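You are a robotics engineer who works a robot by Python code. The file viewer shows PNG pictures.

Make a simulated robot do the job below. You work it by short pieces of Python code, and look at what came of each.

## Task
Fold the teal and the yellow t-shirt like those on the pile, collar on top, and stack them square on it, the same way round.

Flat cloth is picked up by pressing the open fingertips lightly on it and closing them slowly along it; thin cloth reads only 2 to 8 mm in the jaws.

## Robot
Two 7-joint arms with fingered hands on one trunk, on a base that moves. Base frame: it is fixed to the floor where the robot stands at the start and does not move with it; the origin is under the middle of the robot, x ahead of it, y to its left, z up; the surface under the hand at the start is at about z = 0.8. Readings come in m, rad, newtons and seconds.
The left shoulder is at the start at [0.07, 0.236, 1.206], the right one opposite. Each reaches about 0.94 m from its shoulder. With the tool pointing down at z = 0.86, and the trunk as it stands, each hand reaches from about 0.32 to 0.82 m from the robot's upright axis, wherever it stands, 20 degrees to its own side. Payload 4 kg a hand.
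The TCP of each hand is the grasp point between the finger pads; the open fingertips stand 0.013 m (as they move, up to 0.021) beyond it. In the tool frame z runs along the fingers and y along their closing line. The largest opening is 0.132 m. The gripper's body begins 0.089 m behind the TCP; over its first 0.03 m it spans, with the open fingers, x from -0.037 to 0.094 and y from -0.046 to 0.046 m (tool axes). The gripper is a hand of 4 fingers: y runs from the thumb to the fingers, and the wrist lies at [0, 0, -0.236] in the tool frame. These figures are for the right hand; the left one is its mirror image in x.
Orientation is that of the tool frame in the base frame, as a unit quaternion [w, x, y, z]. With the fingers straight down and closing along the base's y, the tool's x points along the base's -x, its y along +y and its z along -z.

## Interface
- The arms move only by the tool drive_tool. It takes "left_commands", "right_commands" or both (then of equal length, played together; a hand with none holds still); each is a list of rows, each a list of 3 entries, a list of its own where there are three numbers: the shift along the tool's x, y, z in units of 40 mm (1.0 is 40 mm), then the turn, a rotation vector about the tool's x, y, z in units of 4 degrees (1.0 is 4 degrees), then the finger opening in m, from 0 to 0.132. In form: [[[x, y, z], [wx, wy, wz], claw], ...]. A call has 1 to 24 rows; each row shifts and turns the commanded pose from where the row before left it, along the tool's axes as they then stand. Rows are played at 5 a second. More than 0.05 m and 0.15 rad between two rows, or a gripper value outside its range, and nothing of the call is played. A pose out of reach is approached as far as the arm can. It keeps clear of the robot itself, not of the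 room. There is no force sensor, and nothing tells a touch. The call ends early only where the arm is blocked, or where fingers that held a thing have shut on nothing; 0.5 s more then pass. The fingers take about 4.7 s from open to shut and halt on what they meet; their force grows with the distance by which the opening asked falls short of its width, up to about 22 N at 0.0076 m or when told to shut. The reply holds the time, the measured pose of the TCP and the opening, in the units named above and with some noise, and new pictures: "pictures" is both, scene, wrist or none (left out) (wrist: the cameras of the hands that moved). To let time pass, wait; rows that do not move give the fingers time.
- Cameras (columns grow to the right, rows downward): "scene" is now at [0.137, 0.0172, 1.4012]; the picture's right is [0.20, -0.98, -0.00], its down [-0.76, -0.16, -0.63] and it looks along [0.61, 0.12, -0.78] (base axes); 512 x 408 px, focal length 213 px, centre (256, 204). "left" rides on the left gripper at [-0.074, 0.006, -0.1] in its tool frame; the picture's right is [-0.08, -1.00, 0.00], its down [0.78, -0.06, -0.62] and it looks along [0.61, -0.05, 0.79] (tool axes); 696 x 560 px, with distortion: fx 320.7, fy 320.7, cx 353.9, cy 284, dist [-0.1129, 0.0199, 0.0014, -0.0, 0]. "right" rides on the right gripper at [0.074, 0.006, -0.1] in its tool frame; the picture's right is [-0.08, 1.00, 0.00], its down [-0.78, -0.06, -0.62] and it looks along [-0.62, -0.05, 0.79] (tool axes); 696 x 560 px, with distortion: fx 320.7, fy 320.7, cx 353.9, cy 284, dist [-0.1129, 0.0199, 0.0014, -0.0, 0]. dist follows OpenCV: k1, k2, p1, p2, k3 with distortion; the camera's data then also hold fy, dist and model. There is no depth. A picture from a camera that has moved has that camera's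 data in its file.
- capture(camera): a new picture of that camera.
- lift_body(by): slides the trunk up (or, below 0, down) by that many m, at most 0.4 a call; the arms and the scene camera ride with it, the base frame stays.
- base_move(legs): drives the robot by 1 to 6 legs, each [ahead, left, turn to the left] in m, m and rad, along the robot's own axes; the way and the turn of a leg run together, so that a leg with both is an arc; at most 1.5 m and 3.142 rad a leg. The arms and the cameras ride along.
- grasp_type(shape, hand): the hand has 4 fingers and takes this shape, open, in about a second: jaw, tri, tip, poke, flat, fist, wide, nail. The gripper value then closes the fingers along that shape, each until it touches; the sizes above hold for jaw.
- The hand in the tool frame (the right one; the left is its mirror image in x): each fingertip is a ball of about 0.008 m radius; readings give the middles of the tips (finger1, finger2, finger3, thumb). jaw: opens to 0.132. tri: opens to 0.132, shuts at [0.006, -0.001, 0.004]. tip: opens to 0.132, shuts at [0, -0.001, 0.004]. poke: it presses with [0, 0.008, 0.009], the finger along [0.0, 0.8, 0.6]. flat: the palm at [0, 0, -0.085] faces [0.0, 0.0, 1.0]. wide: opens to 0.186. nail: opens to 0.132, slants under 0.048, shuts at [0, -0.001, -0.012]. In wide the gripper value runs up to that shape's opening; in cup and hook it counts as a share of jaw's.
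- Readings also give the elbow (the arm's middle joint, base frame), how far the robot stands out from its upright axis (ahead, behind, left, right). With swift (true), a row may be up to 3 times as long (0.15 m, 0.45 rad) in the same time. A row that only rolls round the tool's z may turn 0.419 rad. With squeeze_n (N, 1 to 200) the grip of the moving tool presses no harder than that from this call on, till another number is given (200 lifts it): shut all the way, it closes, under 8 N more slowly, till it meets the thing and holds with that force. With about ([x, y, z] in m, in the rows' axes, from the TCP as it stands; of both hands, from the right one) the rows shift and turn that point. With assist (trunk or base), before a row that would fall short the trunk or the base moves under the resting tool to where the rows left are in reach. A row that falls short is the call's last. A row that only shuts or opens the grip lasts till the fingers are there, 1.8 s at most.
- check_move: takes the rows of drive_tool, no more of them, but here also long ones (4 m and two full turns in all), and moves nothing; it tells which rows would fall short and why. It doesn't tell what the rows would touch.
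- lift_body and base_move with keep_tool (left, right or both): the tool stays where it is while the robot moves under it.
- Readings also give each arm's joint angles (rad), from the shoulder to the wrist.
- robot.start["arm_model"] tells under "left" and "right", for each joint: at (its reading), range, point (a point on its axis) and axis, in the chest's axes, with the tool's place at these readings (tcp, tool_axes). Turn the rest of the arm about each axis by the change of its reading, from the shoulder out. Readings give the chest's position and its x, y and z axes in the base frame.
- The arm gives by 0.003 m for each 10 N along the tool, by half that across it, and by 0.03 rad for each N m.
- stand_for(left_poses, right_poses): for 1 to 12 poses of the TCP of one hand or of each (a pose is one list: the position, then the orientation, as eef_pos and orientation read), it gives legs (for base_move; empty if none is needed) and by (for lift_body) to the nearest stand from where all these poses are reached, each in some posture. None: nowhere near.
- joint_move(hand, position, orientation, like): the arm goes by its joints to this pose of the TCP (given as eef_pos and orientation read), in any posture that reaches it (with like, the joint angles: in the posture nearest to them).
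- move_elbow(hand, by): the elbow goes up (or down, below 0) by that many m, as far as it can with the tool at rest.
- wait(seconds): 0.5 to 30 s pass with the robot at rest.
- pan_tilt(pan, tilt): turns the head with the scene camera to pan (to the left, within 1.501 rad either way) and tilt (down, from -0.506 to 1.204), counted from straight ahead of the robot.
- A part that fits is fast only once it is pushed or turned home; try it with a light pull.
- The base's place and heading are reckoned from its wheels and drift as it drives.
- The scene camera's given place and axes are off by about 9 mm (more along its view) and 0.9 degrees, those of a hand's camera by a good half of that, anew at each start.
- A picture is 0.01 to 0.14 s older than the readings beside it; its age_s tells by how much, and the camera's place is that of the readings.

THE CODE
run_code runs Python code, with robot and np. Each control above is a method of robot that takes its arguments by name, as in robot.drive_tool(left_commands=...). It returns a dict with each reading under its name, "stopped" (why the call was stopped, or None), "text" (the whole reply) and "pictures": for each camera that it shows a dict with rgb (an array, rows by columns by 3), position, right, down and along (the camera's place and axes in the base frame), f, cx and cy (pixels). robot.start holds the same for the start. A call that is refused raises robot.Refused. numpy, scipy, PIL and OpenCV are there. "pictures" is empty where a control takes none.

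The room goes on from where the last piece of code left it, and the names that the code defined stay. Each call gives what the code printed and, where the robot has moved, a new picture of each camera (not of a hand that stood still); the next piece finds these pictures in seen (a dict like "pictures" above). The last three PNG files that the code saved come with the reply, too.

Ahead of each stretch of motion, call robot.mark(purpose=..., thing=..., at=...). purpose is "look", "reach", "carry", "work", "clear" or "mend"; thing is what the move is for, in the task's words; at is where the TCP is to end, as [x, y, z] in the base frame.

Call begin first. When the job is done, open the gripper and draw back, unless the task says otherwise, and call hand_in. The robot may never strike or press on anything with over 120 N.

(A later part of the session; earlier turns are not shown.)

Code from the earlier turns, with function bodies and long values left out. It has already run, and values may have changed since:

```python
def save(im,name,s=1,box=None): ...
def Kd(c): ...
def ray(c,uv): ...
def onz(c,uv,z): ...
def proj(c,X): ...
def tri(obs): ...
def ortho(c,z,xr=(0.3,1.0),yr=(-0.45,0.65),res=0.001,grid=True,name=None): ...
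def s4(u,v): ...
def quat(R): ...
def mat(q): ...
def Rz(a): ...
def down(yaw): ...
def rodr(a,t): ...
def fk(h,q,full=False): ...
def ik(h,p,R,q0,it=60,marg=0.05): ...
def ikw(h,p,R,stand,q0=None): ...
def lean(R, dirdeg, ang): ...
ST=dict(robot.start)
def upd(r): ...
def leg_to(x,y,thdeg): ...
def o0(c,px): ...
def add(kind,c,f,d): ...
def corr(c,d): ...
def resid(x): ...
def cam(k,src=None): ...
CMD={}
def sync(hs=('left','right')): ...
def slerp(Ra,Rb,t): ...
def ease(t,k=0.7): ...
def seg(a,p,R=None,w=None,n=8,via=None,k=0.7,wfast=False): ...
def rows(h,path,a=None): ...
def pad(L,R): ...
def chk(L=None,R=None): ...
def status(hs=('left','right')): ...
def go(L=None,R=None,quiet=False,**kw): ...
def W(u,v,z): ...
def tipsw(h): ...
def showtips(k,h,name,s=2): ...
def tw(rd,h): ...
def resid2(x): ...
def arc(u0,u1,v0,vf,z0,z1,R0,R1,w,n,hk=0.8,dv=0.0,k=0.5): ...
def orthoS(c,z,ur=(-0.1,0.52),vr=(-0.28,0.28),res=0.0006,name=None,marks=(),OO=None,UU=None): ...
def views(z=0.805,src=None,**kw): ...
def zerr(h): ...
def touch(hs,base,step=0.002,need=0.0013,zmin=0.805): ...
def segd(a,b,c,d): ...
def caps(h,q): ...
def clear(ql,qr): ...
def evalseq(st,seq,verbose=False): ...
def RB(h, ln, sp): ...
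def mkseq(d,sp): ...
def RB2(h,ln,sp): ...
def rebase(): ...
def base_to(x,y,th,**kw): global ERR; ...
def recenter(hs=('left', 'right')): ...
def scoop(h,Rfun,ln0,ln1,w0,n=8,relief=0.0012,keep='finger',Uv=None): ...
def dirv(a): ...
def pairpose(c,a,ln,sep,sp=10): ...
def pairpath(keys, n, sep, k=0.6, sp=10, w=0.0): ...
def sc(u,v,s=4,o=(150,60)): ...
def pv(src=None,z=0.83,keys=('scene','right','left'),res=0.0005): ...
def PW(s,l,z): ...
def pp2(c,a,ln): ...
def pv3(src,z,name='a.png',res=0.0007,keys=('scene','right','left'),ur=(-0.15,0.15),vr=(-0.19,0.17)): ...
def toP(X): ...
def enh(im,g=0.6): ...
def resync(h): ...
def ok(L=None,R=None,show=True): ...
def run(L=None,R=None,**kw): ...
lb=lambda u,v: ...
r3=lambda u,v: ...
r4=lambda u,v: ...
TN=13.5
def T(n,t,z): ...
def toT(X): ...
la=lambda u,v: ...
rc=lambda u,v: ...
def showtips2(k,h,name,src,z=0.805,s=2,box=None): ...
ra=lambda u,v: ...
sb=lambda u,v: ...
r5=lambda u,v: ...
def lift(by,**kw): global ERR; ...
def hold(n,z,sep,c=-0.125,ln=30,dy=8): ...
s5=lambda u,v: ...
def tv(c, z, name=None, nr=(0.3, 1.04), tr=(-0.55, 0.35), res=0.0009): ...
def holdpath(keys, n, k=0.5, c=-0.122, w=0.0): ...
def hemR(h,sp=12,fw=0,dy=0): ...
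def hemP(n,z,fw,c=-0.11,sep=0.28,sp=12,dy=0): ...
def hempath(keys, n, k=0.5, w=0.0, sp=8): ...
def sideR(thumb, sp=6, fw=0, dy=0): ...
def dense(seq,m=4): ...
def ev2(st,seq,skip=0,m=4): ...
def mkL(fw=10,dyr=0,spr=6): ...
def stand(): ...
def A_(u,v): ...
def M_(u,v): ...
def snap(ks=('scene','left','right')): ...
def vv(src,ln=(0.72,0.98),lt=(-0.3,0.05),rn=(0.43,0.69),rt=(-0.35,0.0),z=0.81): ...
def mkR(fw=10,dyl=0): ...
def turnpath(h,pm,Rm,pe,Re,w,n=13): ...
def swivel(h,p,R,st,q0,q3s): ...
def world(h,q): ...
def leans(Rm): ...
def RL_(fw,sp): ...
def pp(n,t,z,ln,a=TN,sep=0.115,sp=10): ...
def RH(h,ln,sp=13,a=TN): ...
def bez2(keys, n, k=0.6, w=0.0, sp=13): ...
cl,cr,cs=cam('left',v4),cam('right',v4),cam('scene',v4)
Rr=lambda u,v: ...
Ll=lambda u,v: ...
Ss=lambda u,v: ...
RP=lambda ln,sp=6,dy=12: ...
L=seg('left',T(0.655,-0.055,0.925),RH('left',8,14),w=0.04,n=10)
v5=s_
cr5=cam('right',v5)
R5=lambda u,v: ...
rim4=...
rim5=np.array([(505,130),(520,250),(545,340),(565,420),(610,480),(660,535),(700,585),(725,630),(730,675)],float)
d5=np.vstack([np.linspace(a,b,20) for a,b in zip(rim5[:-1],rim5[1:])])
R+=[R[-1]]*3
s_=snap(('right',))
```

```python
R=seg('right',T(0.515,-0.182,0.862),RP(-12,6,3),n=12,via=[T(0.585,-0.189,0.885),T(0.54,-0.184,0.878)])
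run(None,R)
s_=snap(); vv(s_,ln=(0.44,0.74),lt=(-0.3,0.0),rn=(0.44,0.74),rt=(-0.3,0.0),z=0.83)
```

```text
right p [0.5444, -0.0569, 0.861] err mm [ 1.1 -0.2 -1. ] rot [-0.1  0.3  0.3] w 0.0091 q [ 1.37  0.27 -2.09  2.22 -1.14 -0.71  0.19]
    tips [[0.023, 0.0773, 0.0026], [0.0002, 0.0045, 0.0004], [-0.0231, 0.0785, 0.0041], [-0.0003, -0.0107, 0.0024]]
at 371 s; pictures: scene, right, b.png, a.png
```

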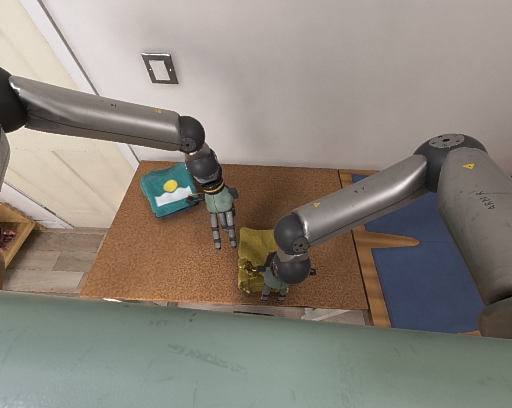

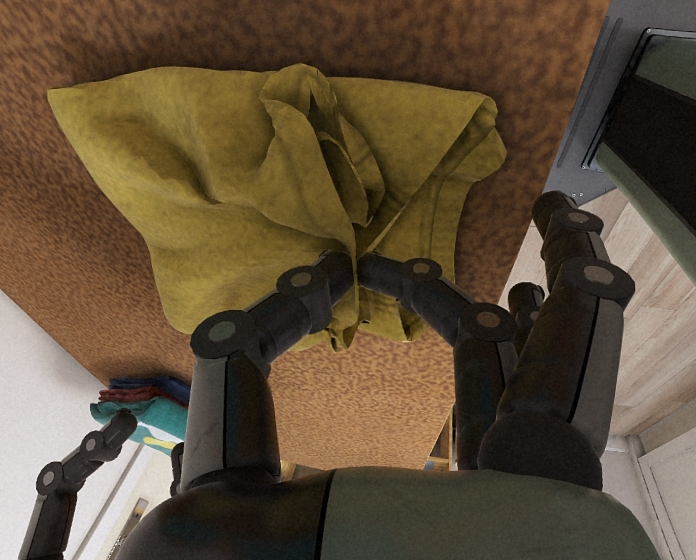

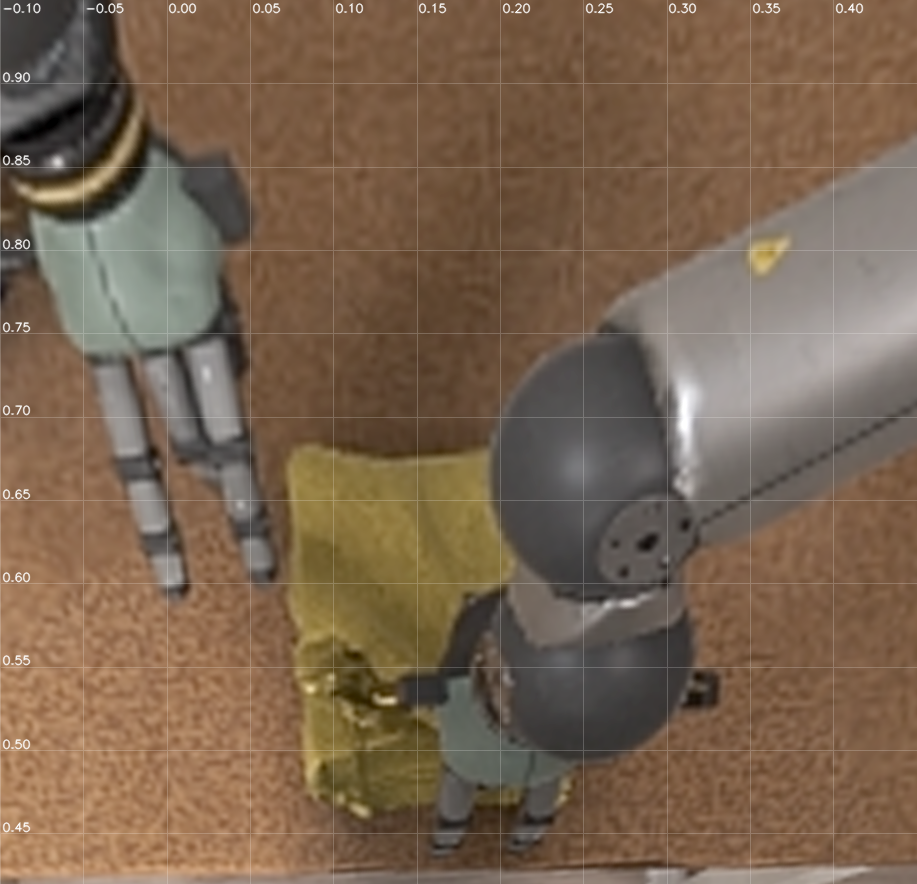

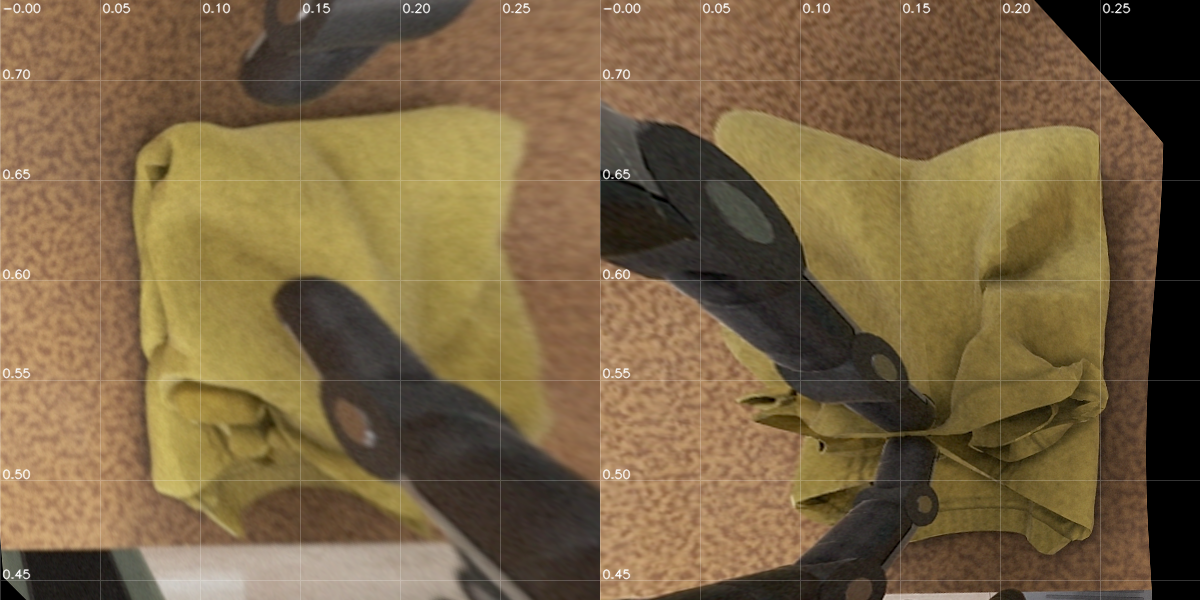

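```python
R=seg('right',T(0.510,-0.182,0.843),RP(-10,6,3),n=4)
R+=seg(R[-1],T(0.508,-0.182,0.843),w=0.026,n=5,wfast=True)
R+=seg(R[-1],T(0.478,-0.185,0.89),RP(-2,8,0),n=9,via=[T(0.475,-0.182,0.838),T(0.462,-0.182,0.85)],k=0.4)
R+=seg(R[-1],T(0.56,-0.228,0.915),RH('right',0,12),n=7,k=0.4)
L=seg('left',T(0.565,-0.095,0.92),RH('left',0,12),w=0.026,n=9,k=0.5)
L=[CMD['left']]*(len(R)-len(L))+L
print(evalseq(stand(),[(l[:2],r[:2]) for l,r in list(zip(L,R))[::3]]))
run(L,R)
s_=snap(); v6=s_; vv(s_,ln=(0.44,0.74),lt=(-0.3,0.0),rn=(0.44,0.74),rt=(-0.3,0.0),z=0.83)
```

```text
[(0, 0, 149), (0, 0, 148), (0, 0, 149), (0, 0, 155), (0, 0, 171), (0, 0, 175), (0, 0, 134), (0, 0, 92), (0, 0, 85)]
left p [0.5715, 0.0396, 0.9197] err mm [-0.1  0.1 -0.3] rot [-0.1 -0.1 -0. ] w 0.0251 q [ 1.59  0.49 -2.05  2.2  -0.96 -0.27  0.06]
    tips [[-0.0231, 0.1008, -0.0113], [-0.001, 0.0199, 0.005], [0.0229, 0.1021, -0.0115], [0.0004, -0.022, 0.0035]]
right p [0.5989, -0.0922, 0.9144] err mm [ 1.1 -1.2 -0.6] rot [-0.2  0.  -0. ] w 0.027 q [ 1.49  0.62 -1.95  2.21 -1.04 -0.28 -0.12]
    tips [[0.0224, 0.102, -0.0118], [0.0004, 0.0201, 0.0051], [-0.0231, 0.102, -0.0118], [-0.0001, -0.0226, 0.0029]]
at 380 s; pictures: scene, right, left, b.png, a.png
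```

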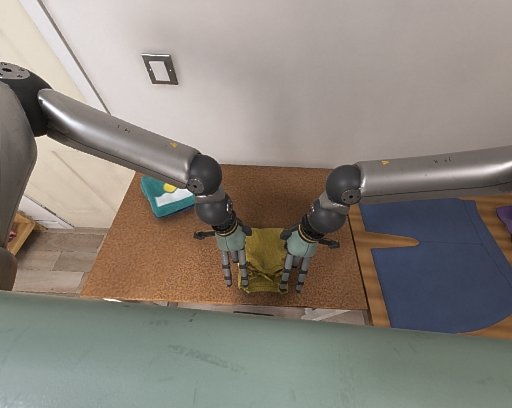

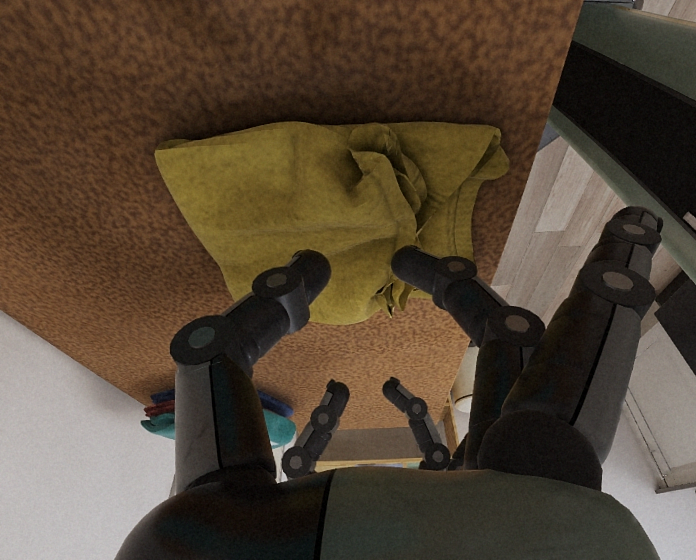

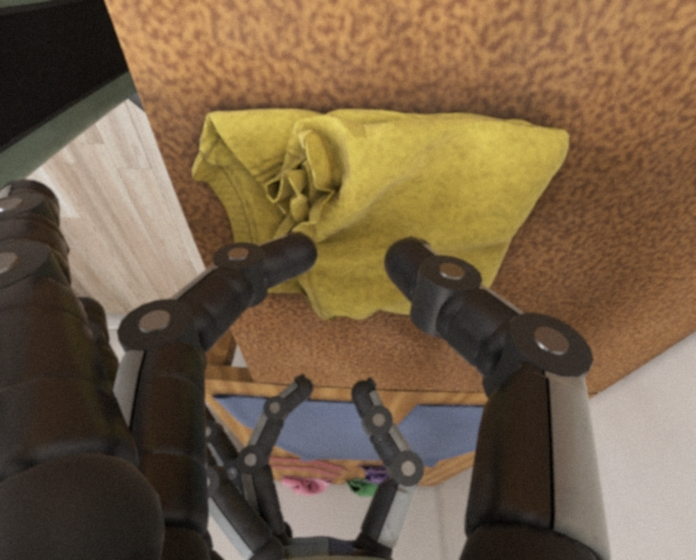

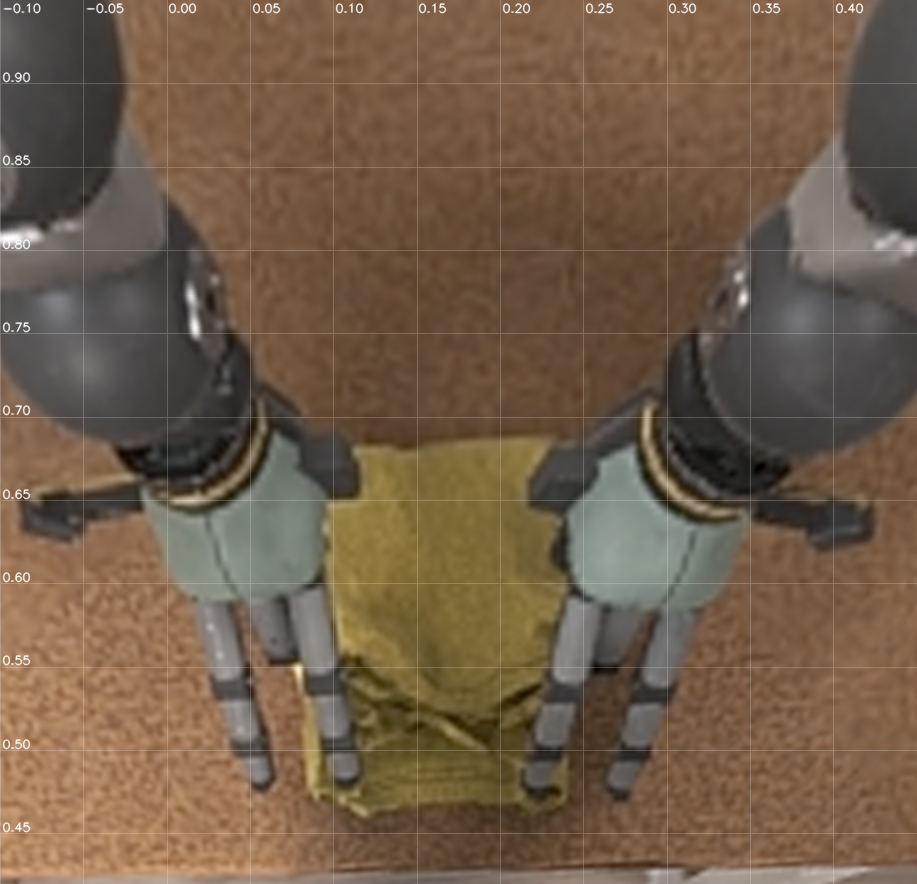

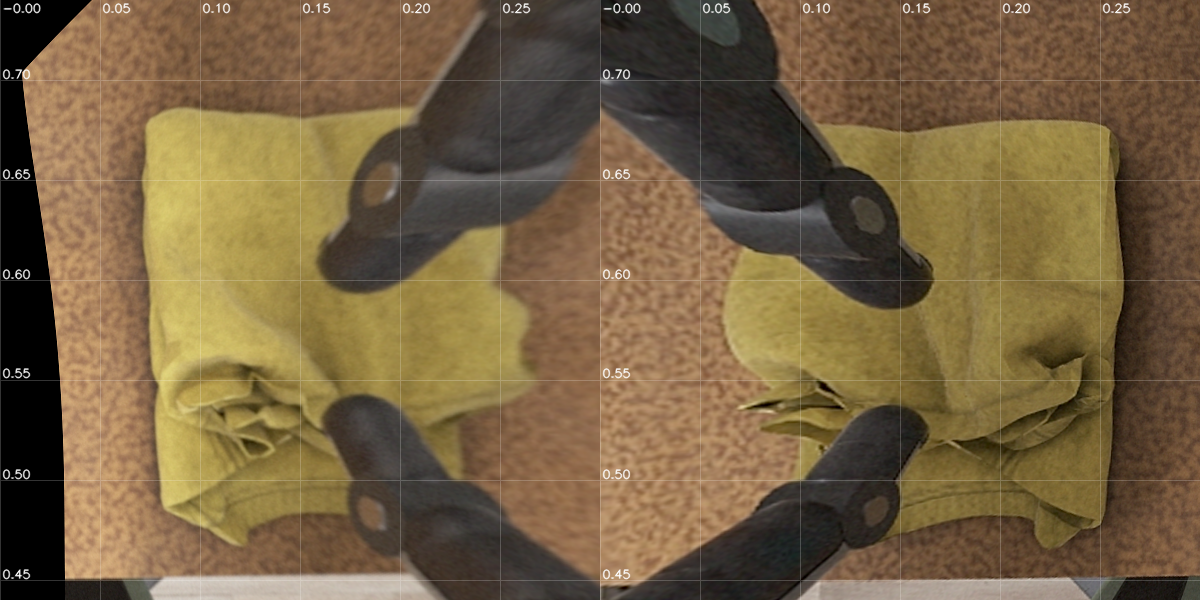

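```python
robot.mark(purpose="work",thing="yellow t-shirt hem corners",at=T(0.47,-0.104,0.845).tolist())
L1=seg('left',T(0.566,-0.104,0.855),RH('left',18,12),n=6,k=0.5); R1=seg('right',T(0.566,-0.226,0.850),RH('right',18,12),n=6,k=0.5)
L2=seg(L1[-1],T(0.468,-0.106,0.846),RH('left',12,12),n=11,via=[T(0.52,-0.105,0.848)],k=0.4); R2=seg(R1[-1],T(0.468,-0.224,0.841),RH('right',12,12),n=11,via=[T(0.52,-0.225,0.843)],k=0.4)
run(L1+L2,R1+R2)
s_=snap(); vv(s_,ln=(0.44,0.74),lt=(-0.3,0.0),rn=(0.44,0.74),rt=(-0.3,0.0),z=0.83)
```

```text
left p [0.4801, 0.0064, 0.8454] err mm [ 0.3  0.2 -0.6] rot [0.  0.  0.1] w 0.0262 q [ 1.38  0.42 -2.12  2.13 -0.86 -0.28  0.04]
    tips [[-0.0226, 0.1029, -0.0117], [0.0002, 0.0213, 0.0047], [0.0232, 0.1037, -0.012], [-0.0004, -0.0228, 0.0039]]
right p [0.5077, -0.1101, 0.8404] err mm [ 0.3 -1.5 -0.6] rot [-0.1  0.4  0. ] w 0.0274 q [ 1.3   0.58 -2.05  2.14 -0.95 -0.28 -0.16]
    tips [[0.0224, 0.102, -0.0118], [0.0004, 0.0201, 0.0051], [-0.0231, 0.102, -0.0118], [-0.0001, -0.0226, 0.0029]]
at 384 s; pictures: scene, right, left, b.png, a.png
```

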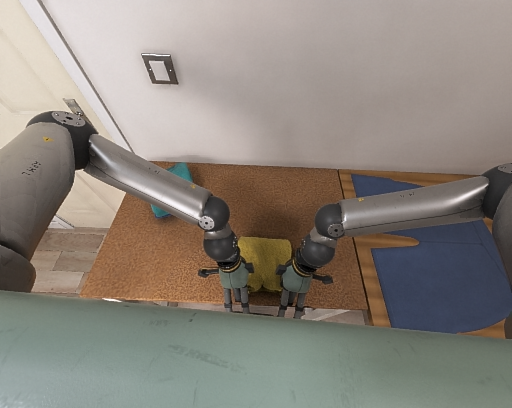

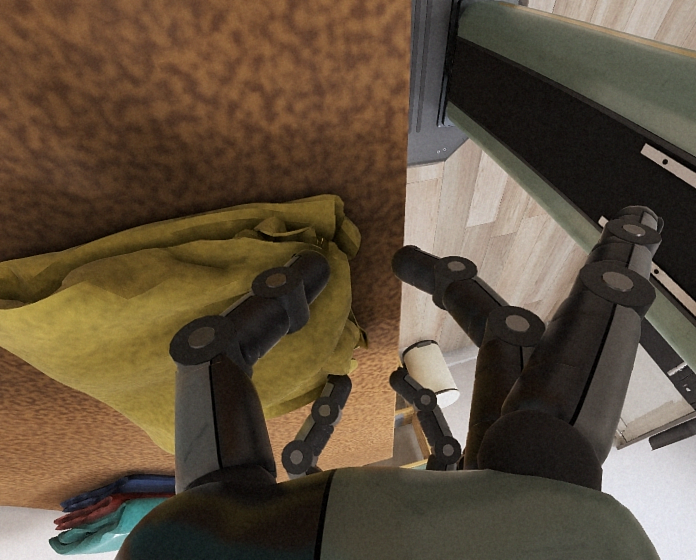

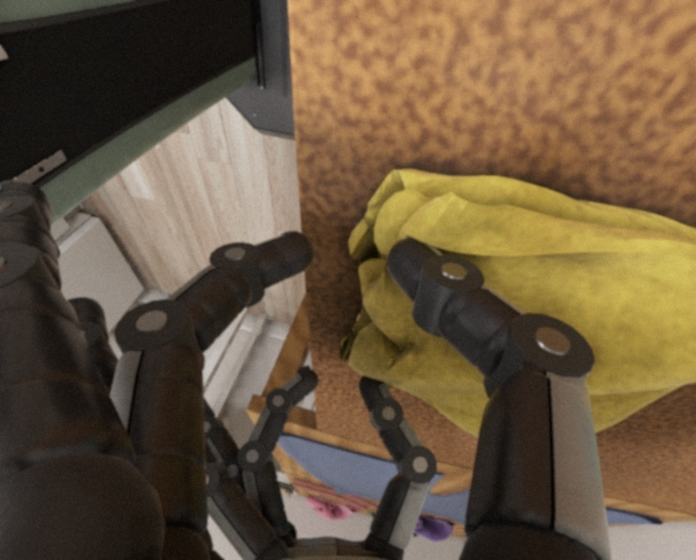

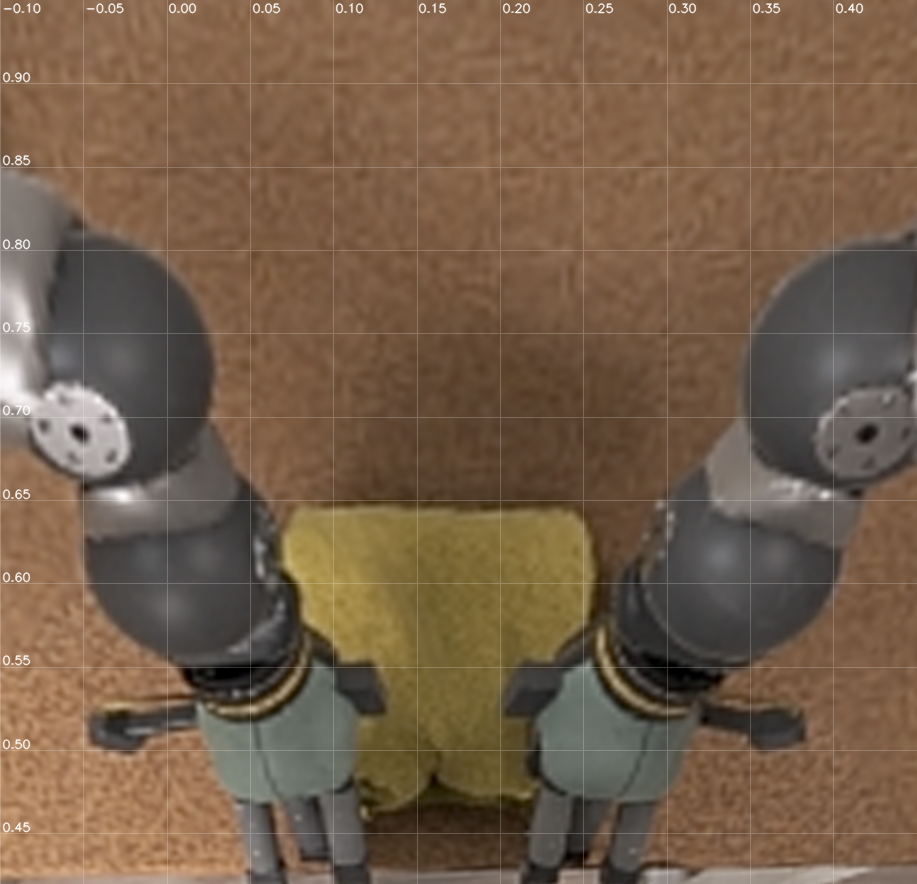

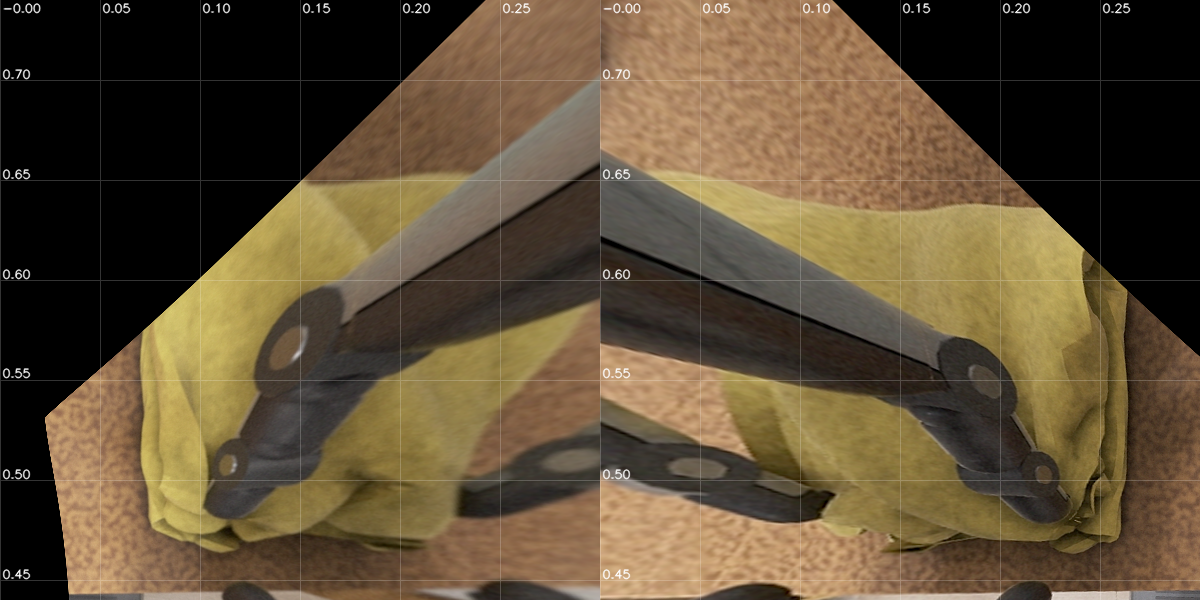

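```python
robot.mark(purpose="mend",thing="yellow t-shirt hem half",at=T(0.515,-0.105,0.846).tolist())
L=seg('left',T(0.515,-0.105,0.8465),RH('left',13,12),n=7); R=seg('right',T(0.515,-0.225,0.8415),RH('right',13,12),n=7)
run(L,R)
s_=snap(); vv(s_,ln=(0.44,0.74),lt=(-0.3,0.0),rn=(0.44,0.74),rt=(-0.3,0.0),z=0.83)
```

```text
left p [0.5253, 0.019, 0.8456] err mm [ 0.   0.9 -0.9] rot [-0.  -0.2 -0.1] w 0.0255 q [ 1.41  0.43 -2.1   2.01 -0.87 -0.15 -0.05]
    tips [[-0.0226, 0.1029, -0.0117], [0.0002, 0.0213, 0.0047], [0.0232, 0.1037, -0.012], [0.0002, -0.0223, 0.0035]]
right p [0.554, -0.0998, 0.8408] err mm [ 0.7 -1.2 -0.7] rot [-0. -0.  0.] w 0.0274 q [ 1.34  0.57 -2.01  2.01 -0.97 -0.15 -0.23]
    tips [[0.0224, 0.102, -0.0118], [0.0004, 0.0201, 0.0051], [-0.0231, 0.102, -0.0118], [-0.0001, -0.0226, 0.0029]]
at 387 s; pictures: scene, right, left, b.png, a.png
```

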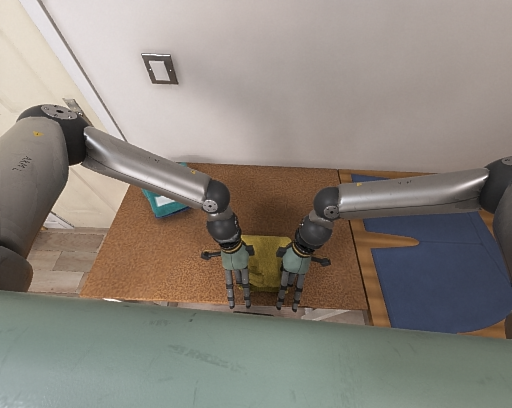

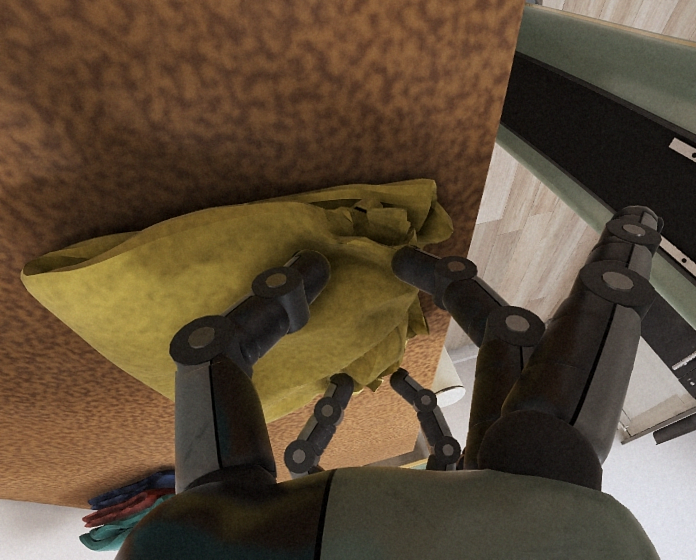

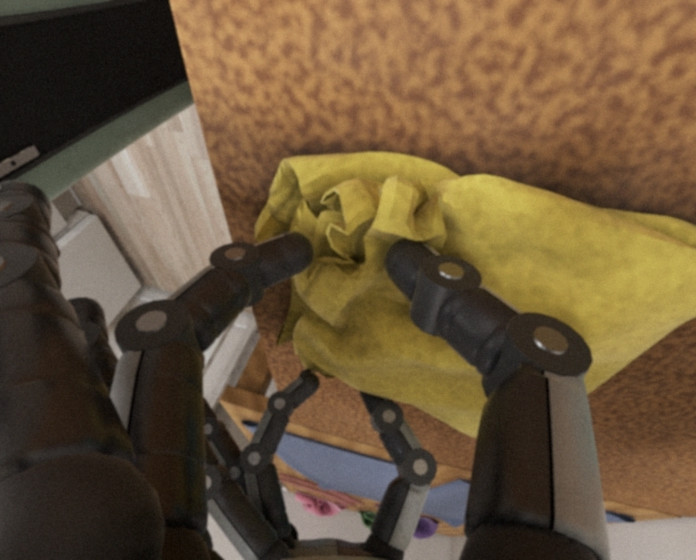

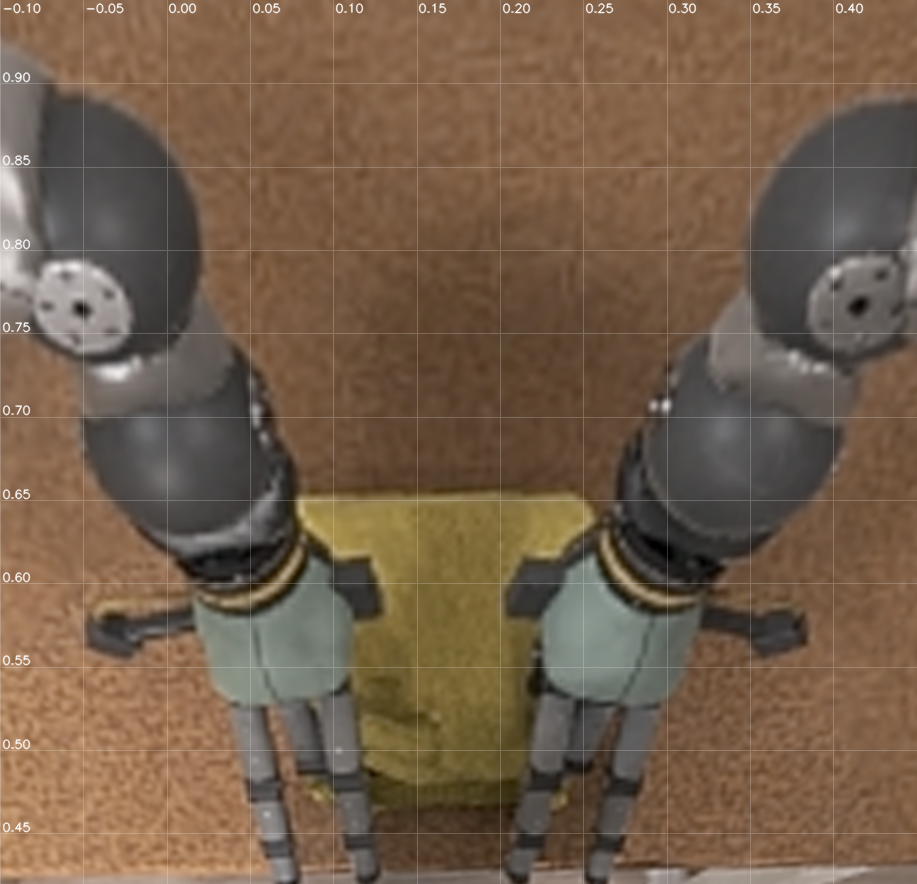

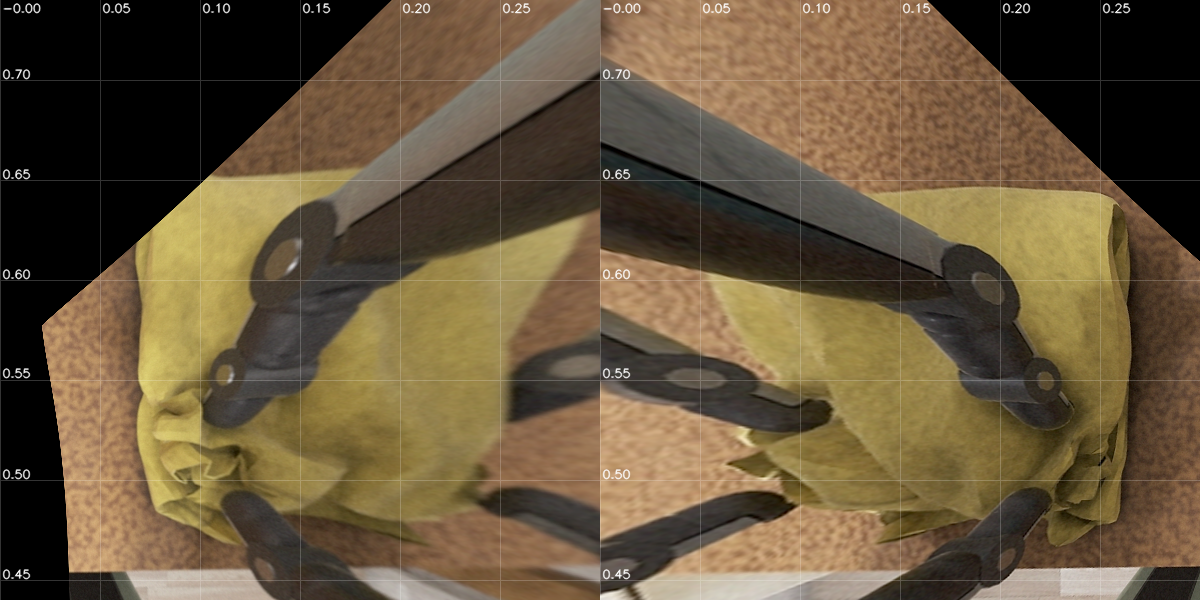

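```python
v7=dict(seen)
save(enh(v7['right']['rgb'],0.55),'a.png',5,box=(260,165,480,400)); save(enh(v7['left']['rgb'],0.95),'m.png',5,box=(245,140,485,400))
for h in ('left','right'): print(h,[toT(x).round(4).tolist() for x in tw(ST,h)])
```

```text
left [[0.4164, -0.0795, 0.875], [0.4934, -0.1053, 0.8459], [0.4178, -0.1242, 0.8848], [0.5362, -0.1051, 0.8373]]
right [[0.4176, -0.2508, 0.8704], [0.4947, -0.2257, 0.8404], [0.4197, -0.2063, 0.8796], [0.5368, -0.2257, 0.833]]
at 387 s; pictures: a.png, m.png
```

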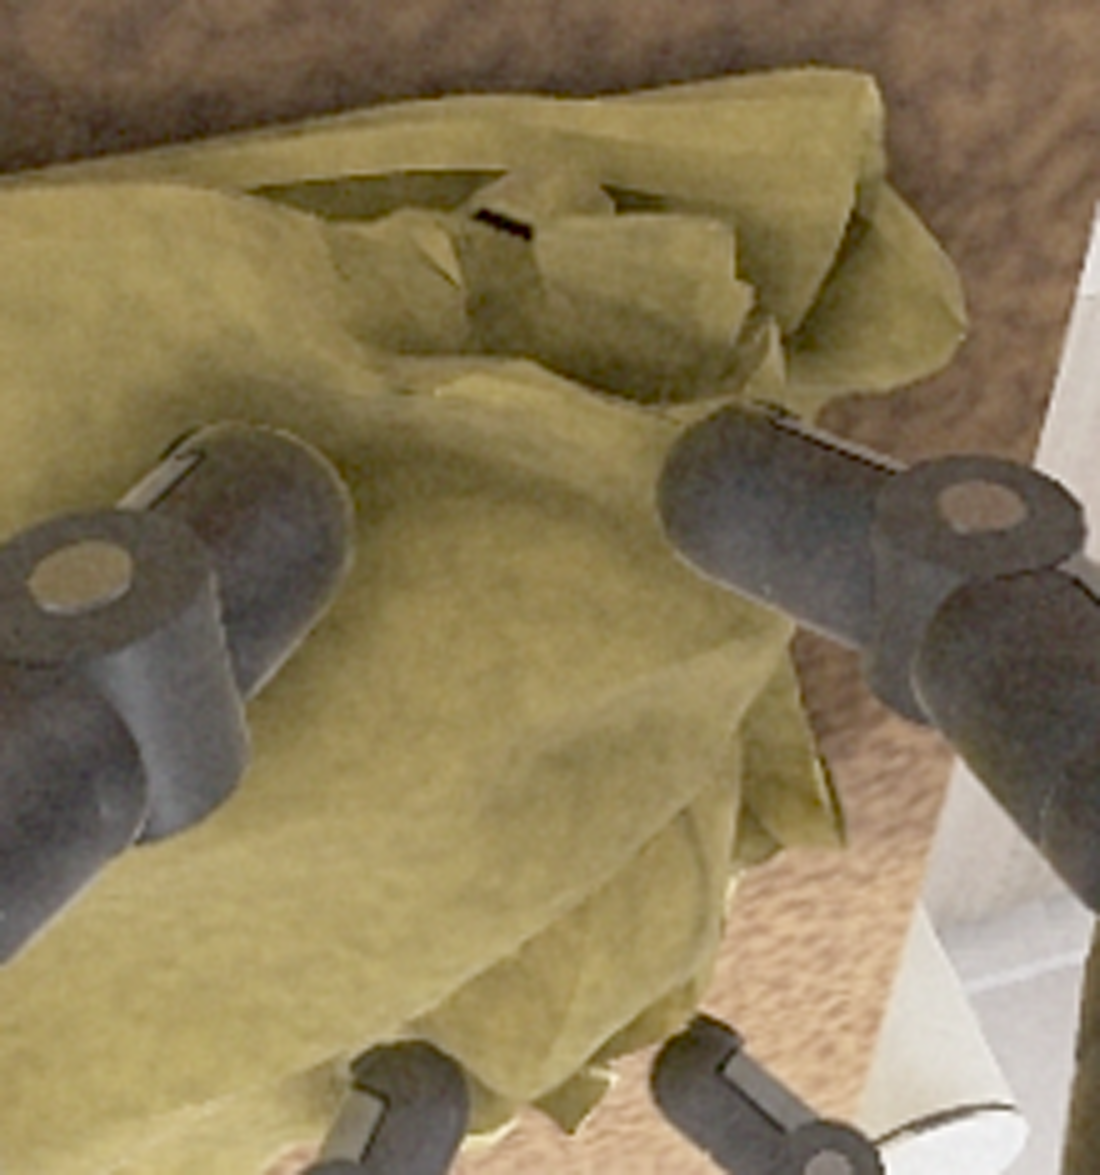

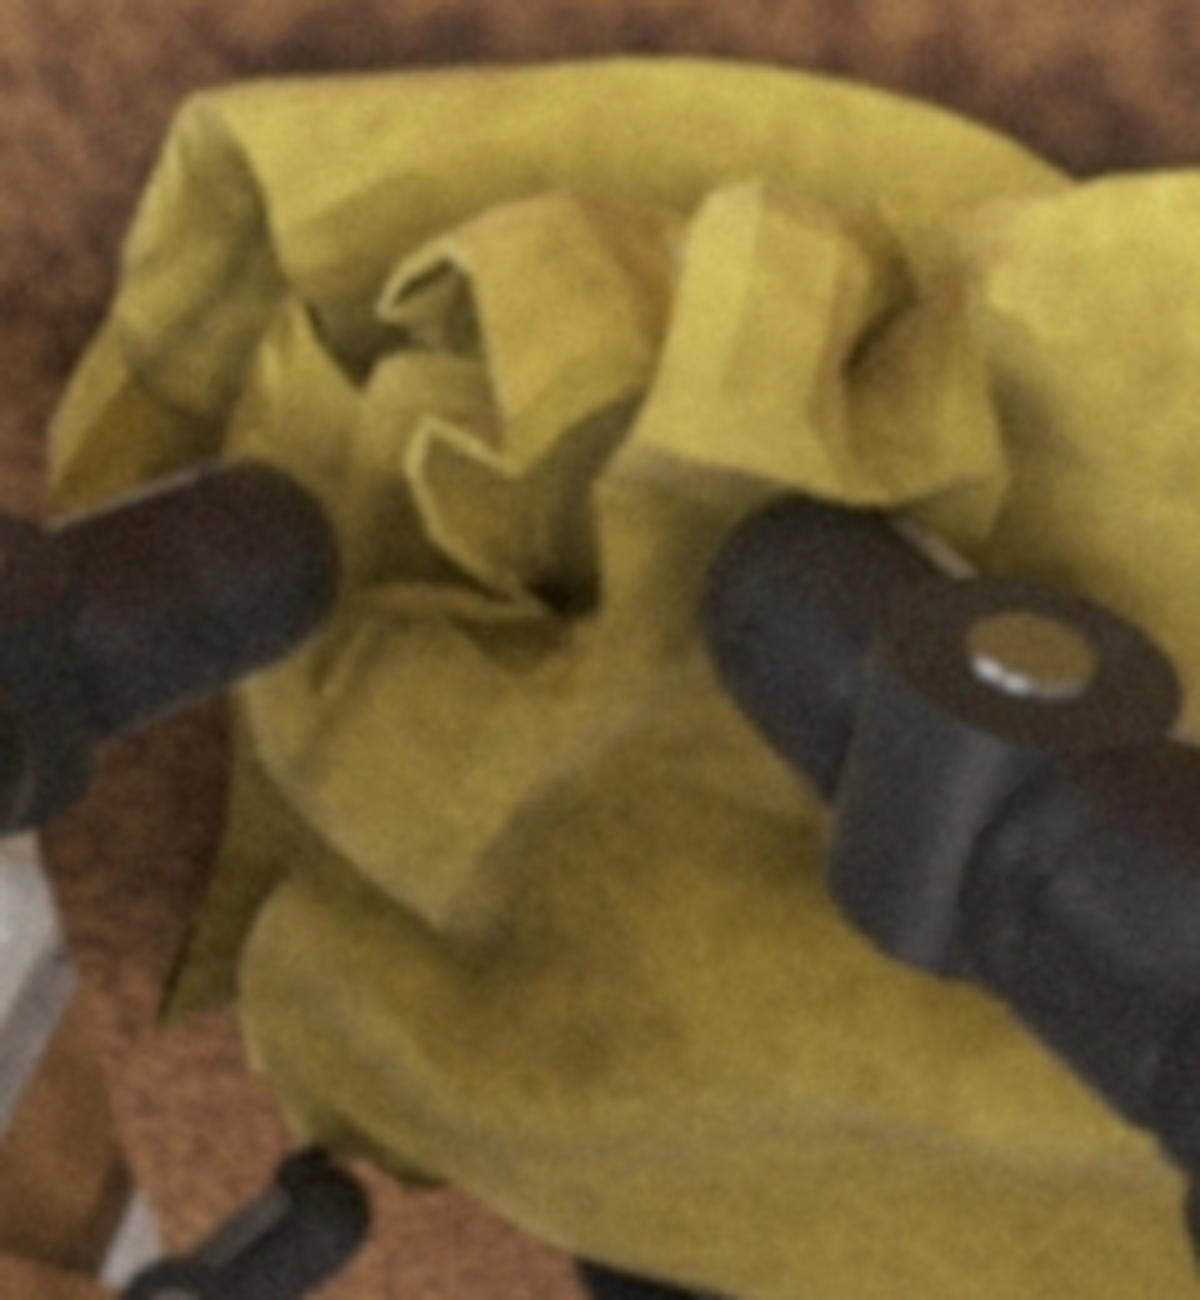

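```python
robot.mark(purpose="mend",thing="yellow t-shirt hem",at=T(0.55,-0.105,0.91).tolist())
L=seg('left',T(0.512,-0.108,0.8425),RH('left',2,12),n=4); R=seg('right',T(0.512,-0.222,0.838),RH('right',2,12),n=4)
L+=seg(L[-1],T(0.516,-0.108,0.843),w=0.0,n=7); R+=seg(R[-1],T(0.516,-0.222,0.8385),w=0.0,n=7)
L+=[L[-1]]*3; R+=[R[-1]]*3
run(L,R)
L,R=bez2([[0.516,-0.165,0.841,2,0.114,0],[0.52,-0.165,0.885,1,0.114,0],[0.555,-0.164,0.92,0,0.114,0]],8,sp=12)
run(L,R)
```

```text
left p [0.5268, 0.0158, 0.8419] err mm [-0.2  0.4 -1.1] rot [-0.   0.1  0. ] w 0.0095 q [ 1.41  0.4  -2.14  2.11 -0.85 -0.42  0.01]
    tips [[-0.0226, 0.0781, 0.004], [0.0008, 0.0057, 0.0026], [0.0236, 0.0785, 0.0029], [-0.0003, -0.0113, 0.0014]]
right p [0.5542, -0.0962, 0.838] err mm [ 0.6 -0.8 -0.5] rot [ 0.  0. -0.] w 0.0061 q [ 1.31  0.59 -2.04  2.13 -0.92 -0.43 -0.21]
    tips [[0.0239, 0.0885, -0.0012], [0.0001, 0.0035, 0.0016], [-0.0237, 0.0782, 0.0035], [-0.0002, -0.0081, 0.0026]]
STOPPED stopped in row 6 (right hand): the held thing left the tool; the commanded pose is now the measured one
time: 391.5
left_eef_pos: [0.5461, 0.0213, 0.8984]
left_orientation: [0.069, 0.781, -0.616, 0.078]
left_grip_width: 0.0095
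left_shape: tip
left_fingertips: [[-0.0226, 0.0781, 0.004], [0.0008, 0.0057, 0.0026], [0.0233, 0.0777, 0.0029], [-0.0003, -0.0113, 0.0014]]
left_joint angles: [1.532, 0.426, -2.068, 2.203, -0.946, -0.344, 0.108]
left_elbow: [0.5481, 0.3441, 1.3191]
right_eef_pos: [0.5737, -0.0914, 0.894]
right_orientation: [-0.059, 0.78, -0.616, -0.089]
right_grip_width: 0.0
right_shape: tip
right_fingertips: [[0.0229, 0.0987, -0.0078], [-0.0005, 0.0042, 0.0037], [-0.0237, 0.0972, -0.0075], [-0.0002, -0.007, 0.0021]]
right_joint angles: [1.443, 0.604, -1.983, 2.215, -1.011, -0.34, -0.11]
right_elbow: [0.6739, -0.409, 1.2949]
left joints allow a turn about the tool's z of: [3.142, -2.967]
right joints allow a turn about the tool's z of: [3.142, -2.967]
trunk travel left (down, up): [-0.825, 0.115]
robot x, y, heading: [0.2283, -0.0831, 0.2]
stands out: [0.47, 0.29, 0.43, 0.49]
chest position: [0.2351, -0.0823, 1.3456]
chest axes: [[0.9792, 0.2027, -0.0033], [-0.2027, 0.9792, 0.0002], [0.0032, 0.0005, 1.0]]
head pan, tilt: [0.098, 0.998]
stopped in row 6 (right hand): the held thing left the tool; the commanded pose is now the measured one
left p [0.5461, 0.0213, 0.8984] err mm [-18.5  -4.2 -24.1] rot [-0.1  0.7 -0.1] w 0.0095 q [ 1.53  0.43 -2.07  2.2  -0.95 -0.34  0.11]
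    tips [[-0.0226, 0.0781, 0.004], [0.0008, 0.0057, 0.0026], [0.0233, 0.0777, 0.0029], [-0.0003, -0.0113, 0.0014]]
right p [0.5737, -0.0914, 0.894] err mm [-17.6  -6.1 -23.5] rot [-0.  1.  0.] w 0.0 q [ 1.44  0.6  -1.98  2.22 -1.01 -0.34 -0.11]
    tips [[0.0229, 0.0987, -0.0078], [-0.0005, 0.0042, 0.0037], [-0.0237, 0.0972, -0.0075], [-0.0002, -0.007, 0.0021]]
Traceback (most recent call last):
  File "code164", line 8, in <module>
    run(L,R)
    ~~~^^^^^
  File "code60", line 16, in run
    r=go(L,R,**kw)
  File "code8", line 56, in go
    print(r['text']); status(); raise RuntimeError('stopped')
                                ^^^^^^^^^^^^^^^^^^^^^^^^^^^^^
RuntimeError: stopped
at 392 s; pictures: scene, right, left
```

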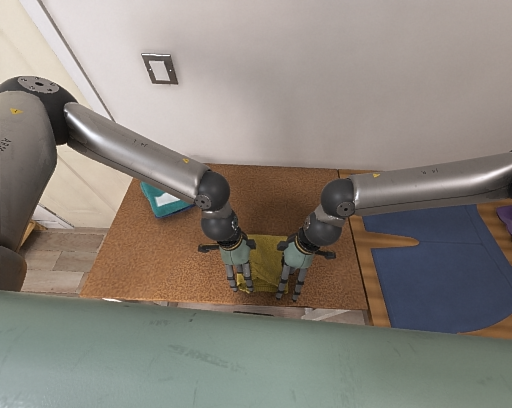

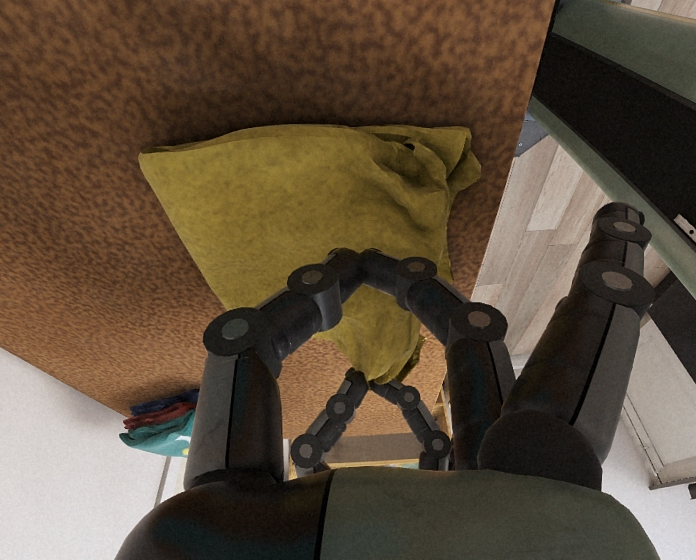

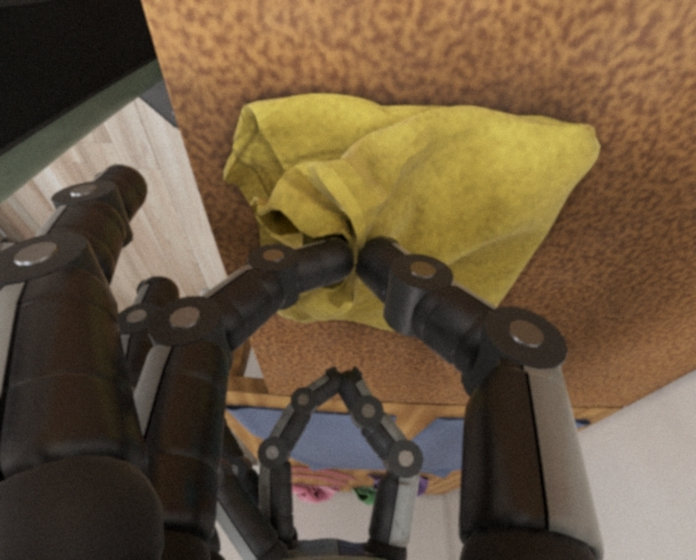

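```python
resync('left'); resync('right')
CMD['left']=(CMD['left'][0],CMD['left'][1],0.0); CMD['right']=(CMD['right'][0],CMD['right'][1],0.0)
v8=dict(seen)
vv(v8,ln=(0.44,0.70),lt=(-0.3,0.0),rn=(0.44,0.70),rt=(-0.3,0.0),z=0.835)
save(enh(v8['right']['rgb'],0.55),'m.png',5,box=(280,110,500,330))
```

```text
at 392 s; pictures: b.png, a.png, m.png
```

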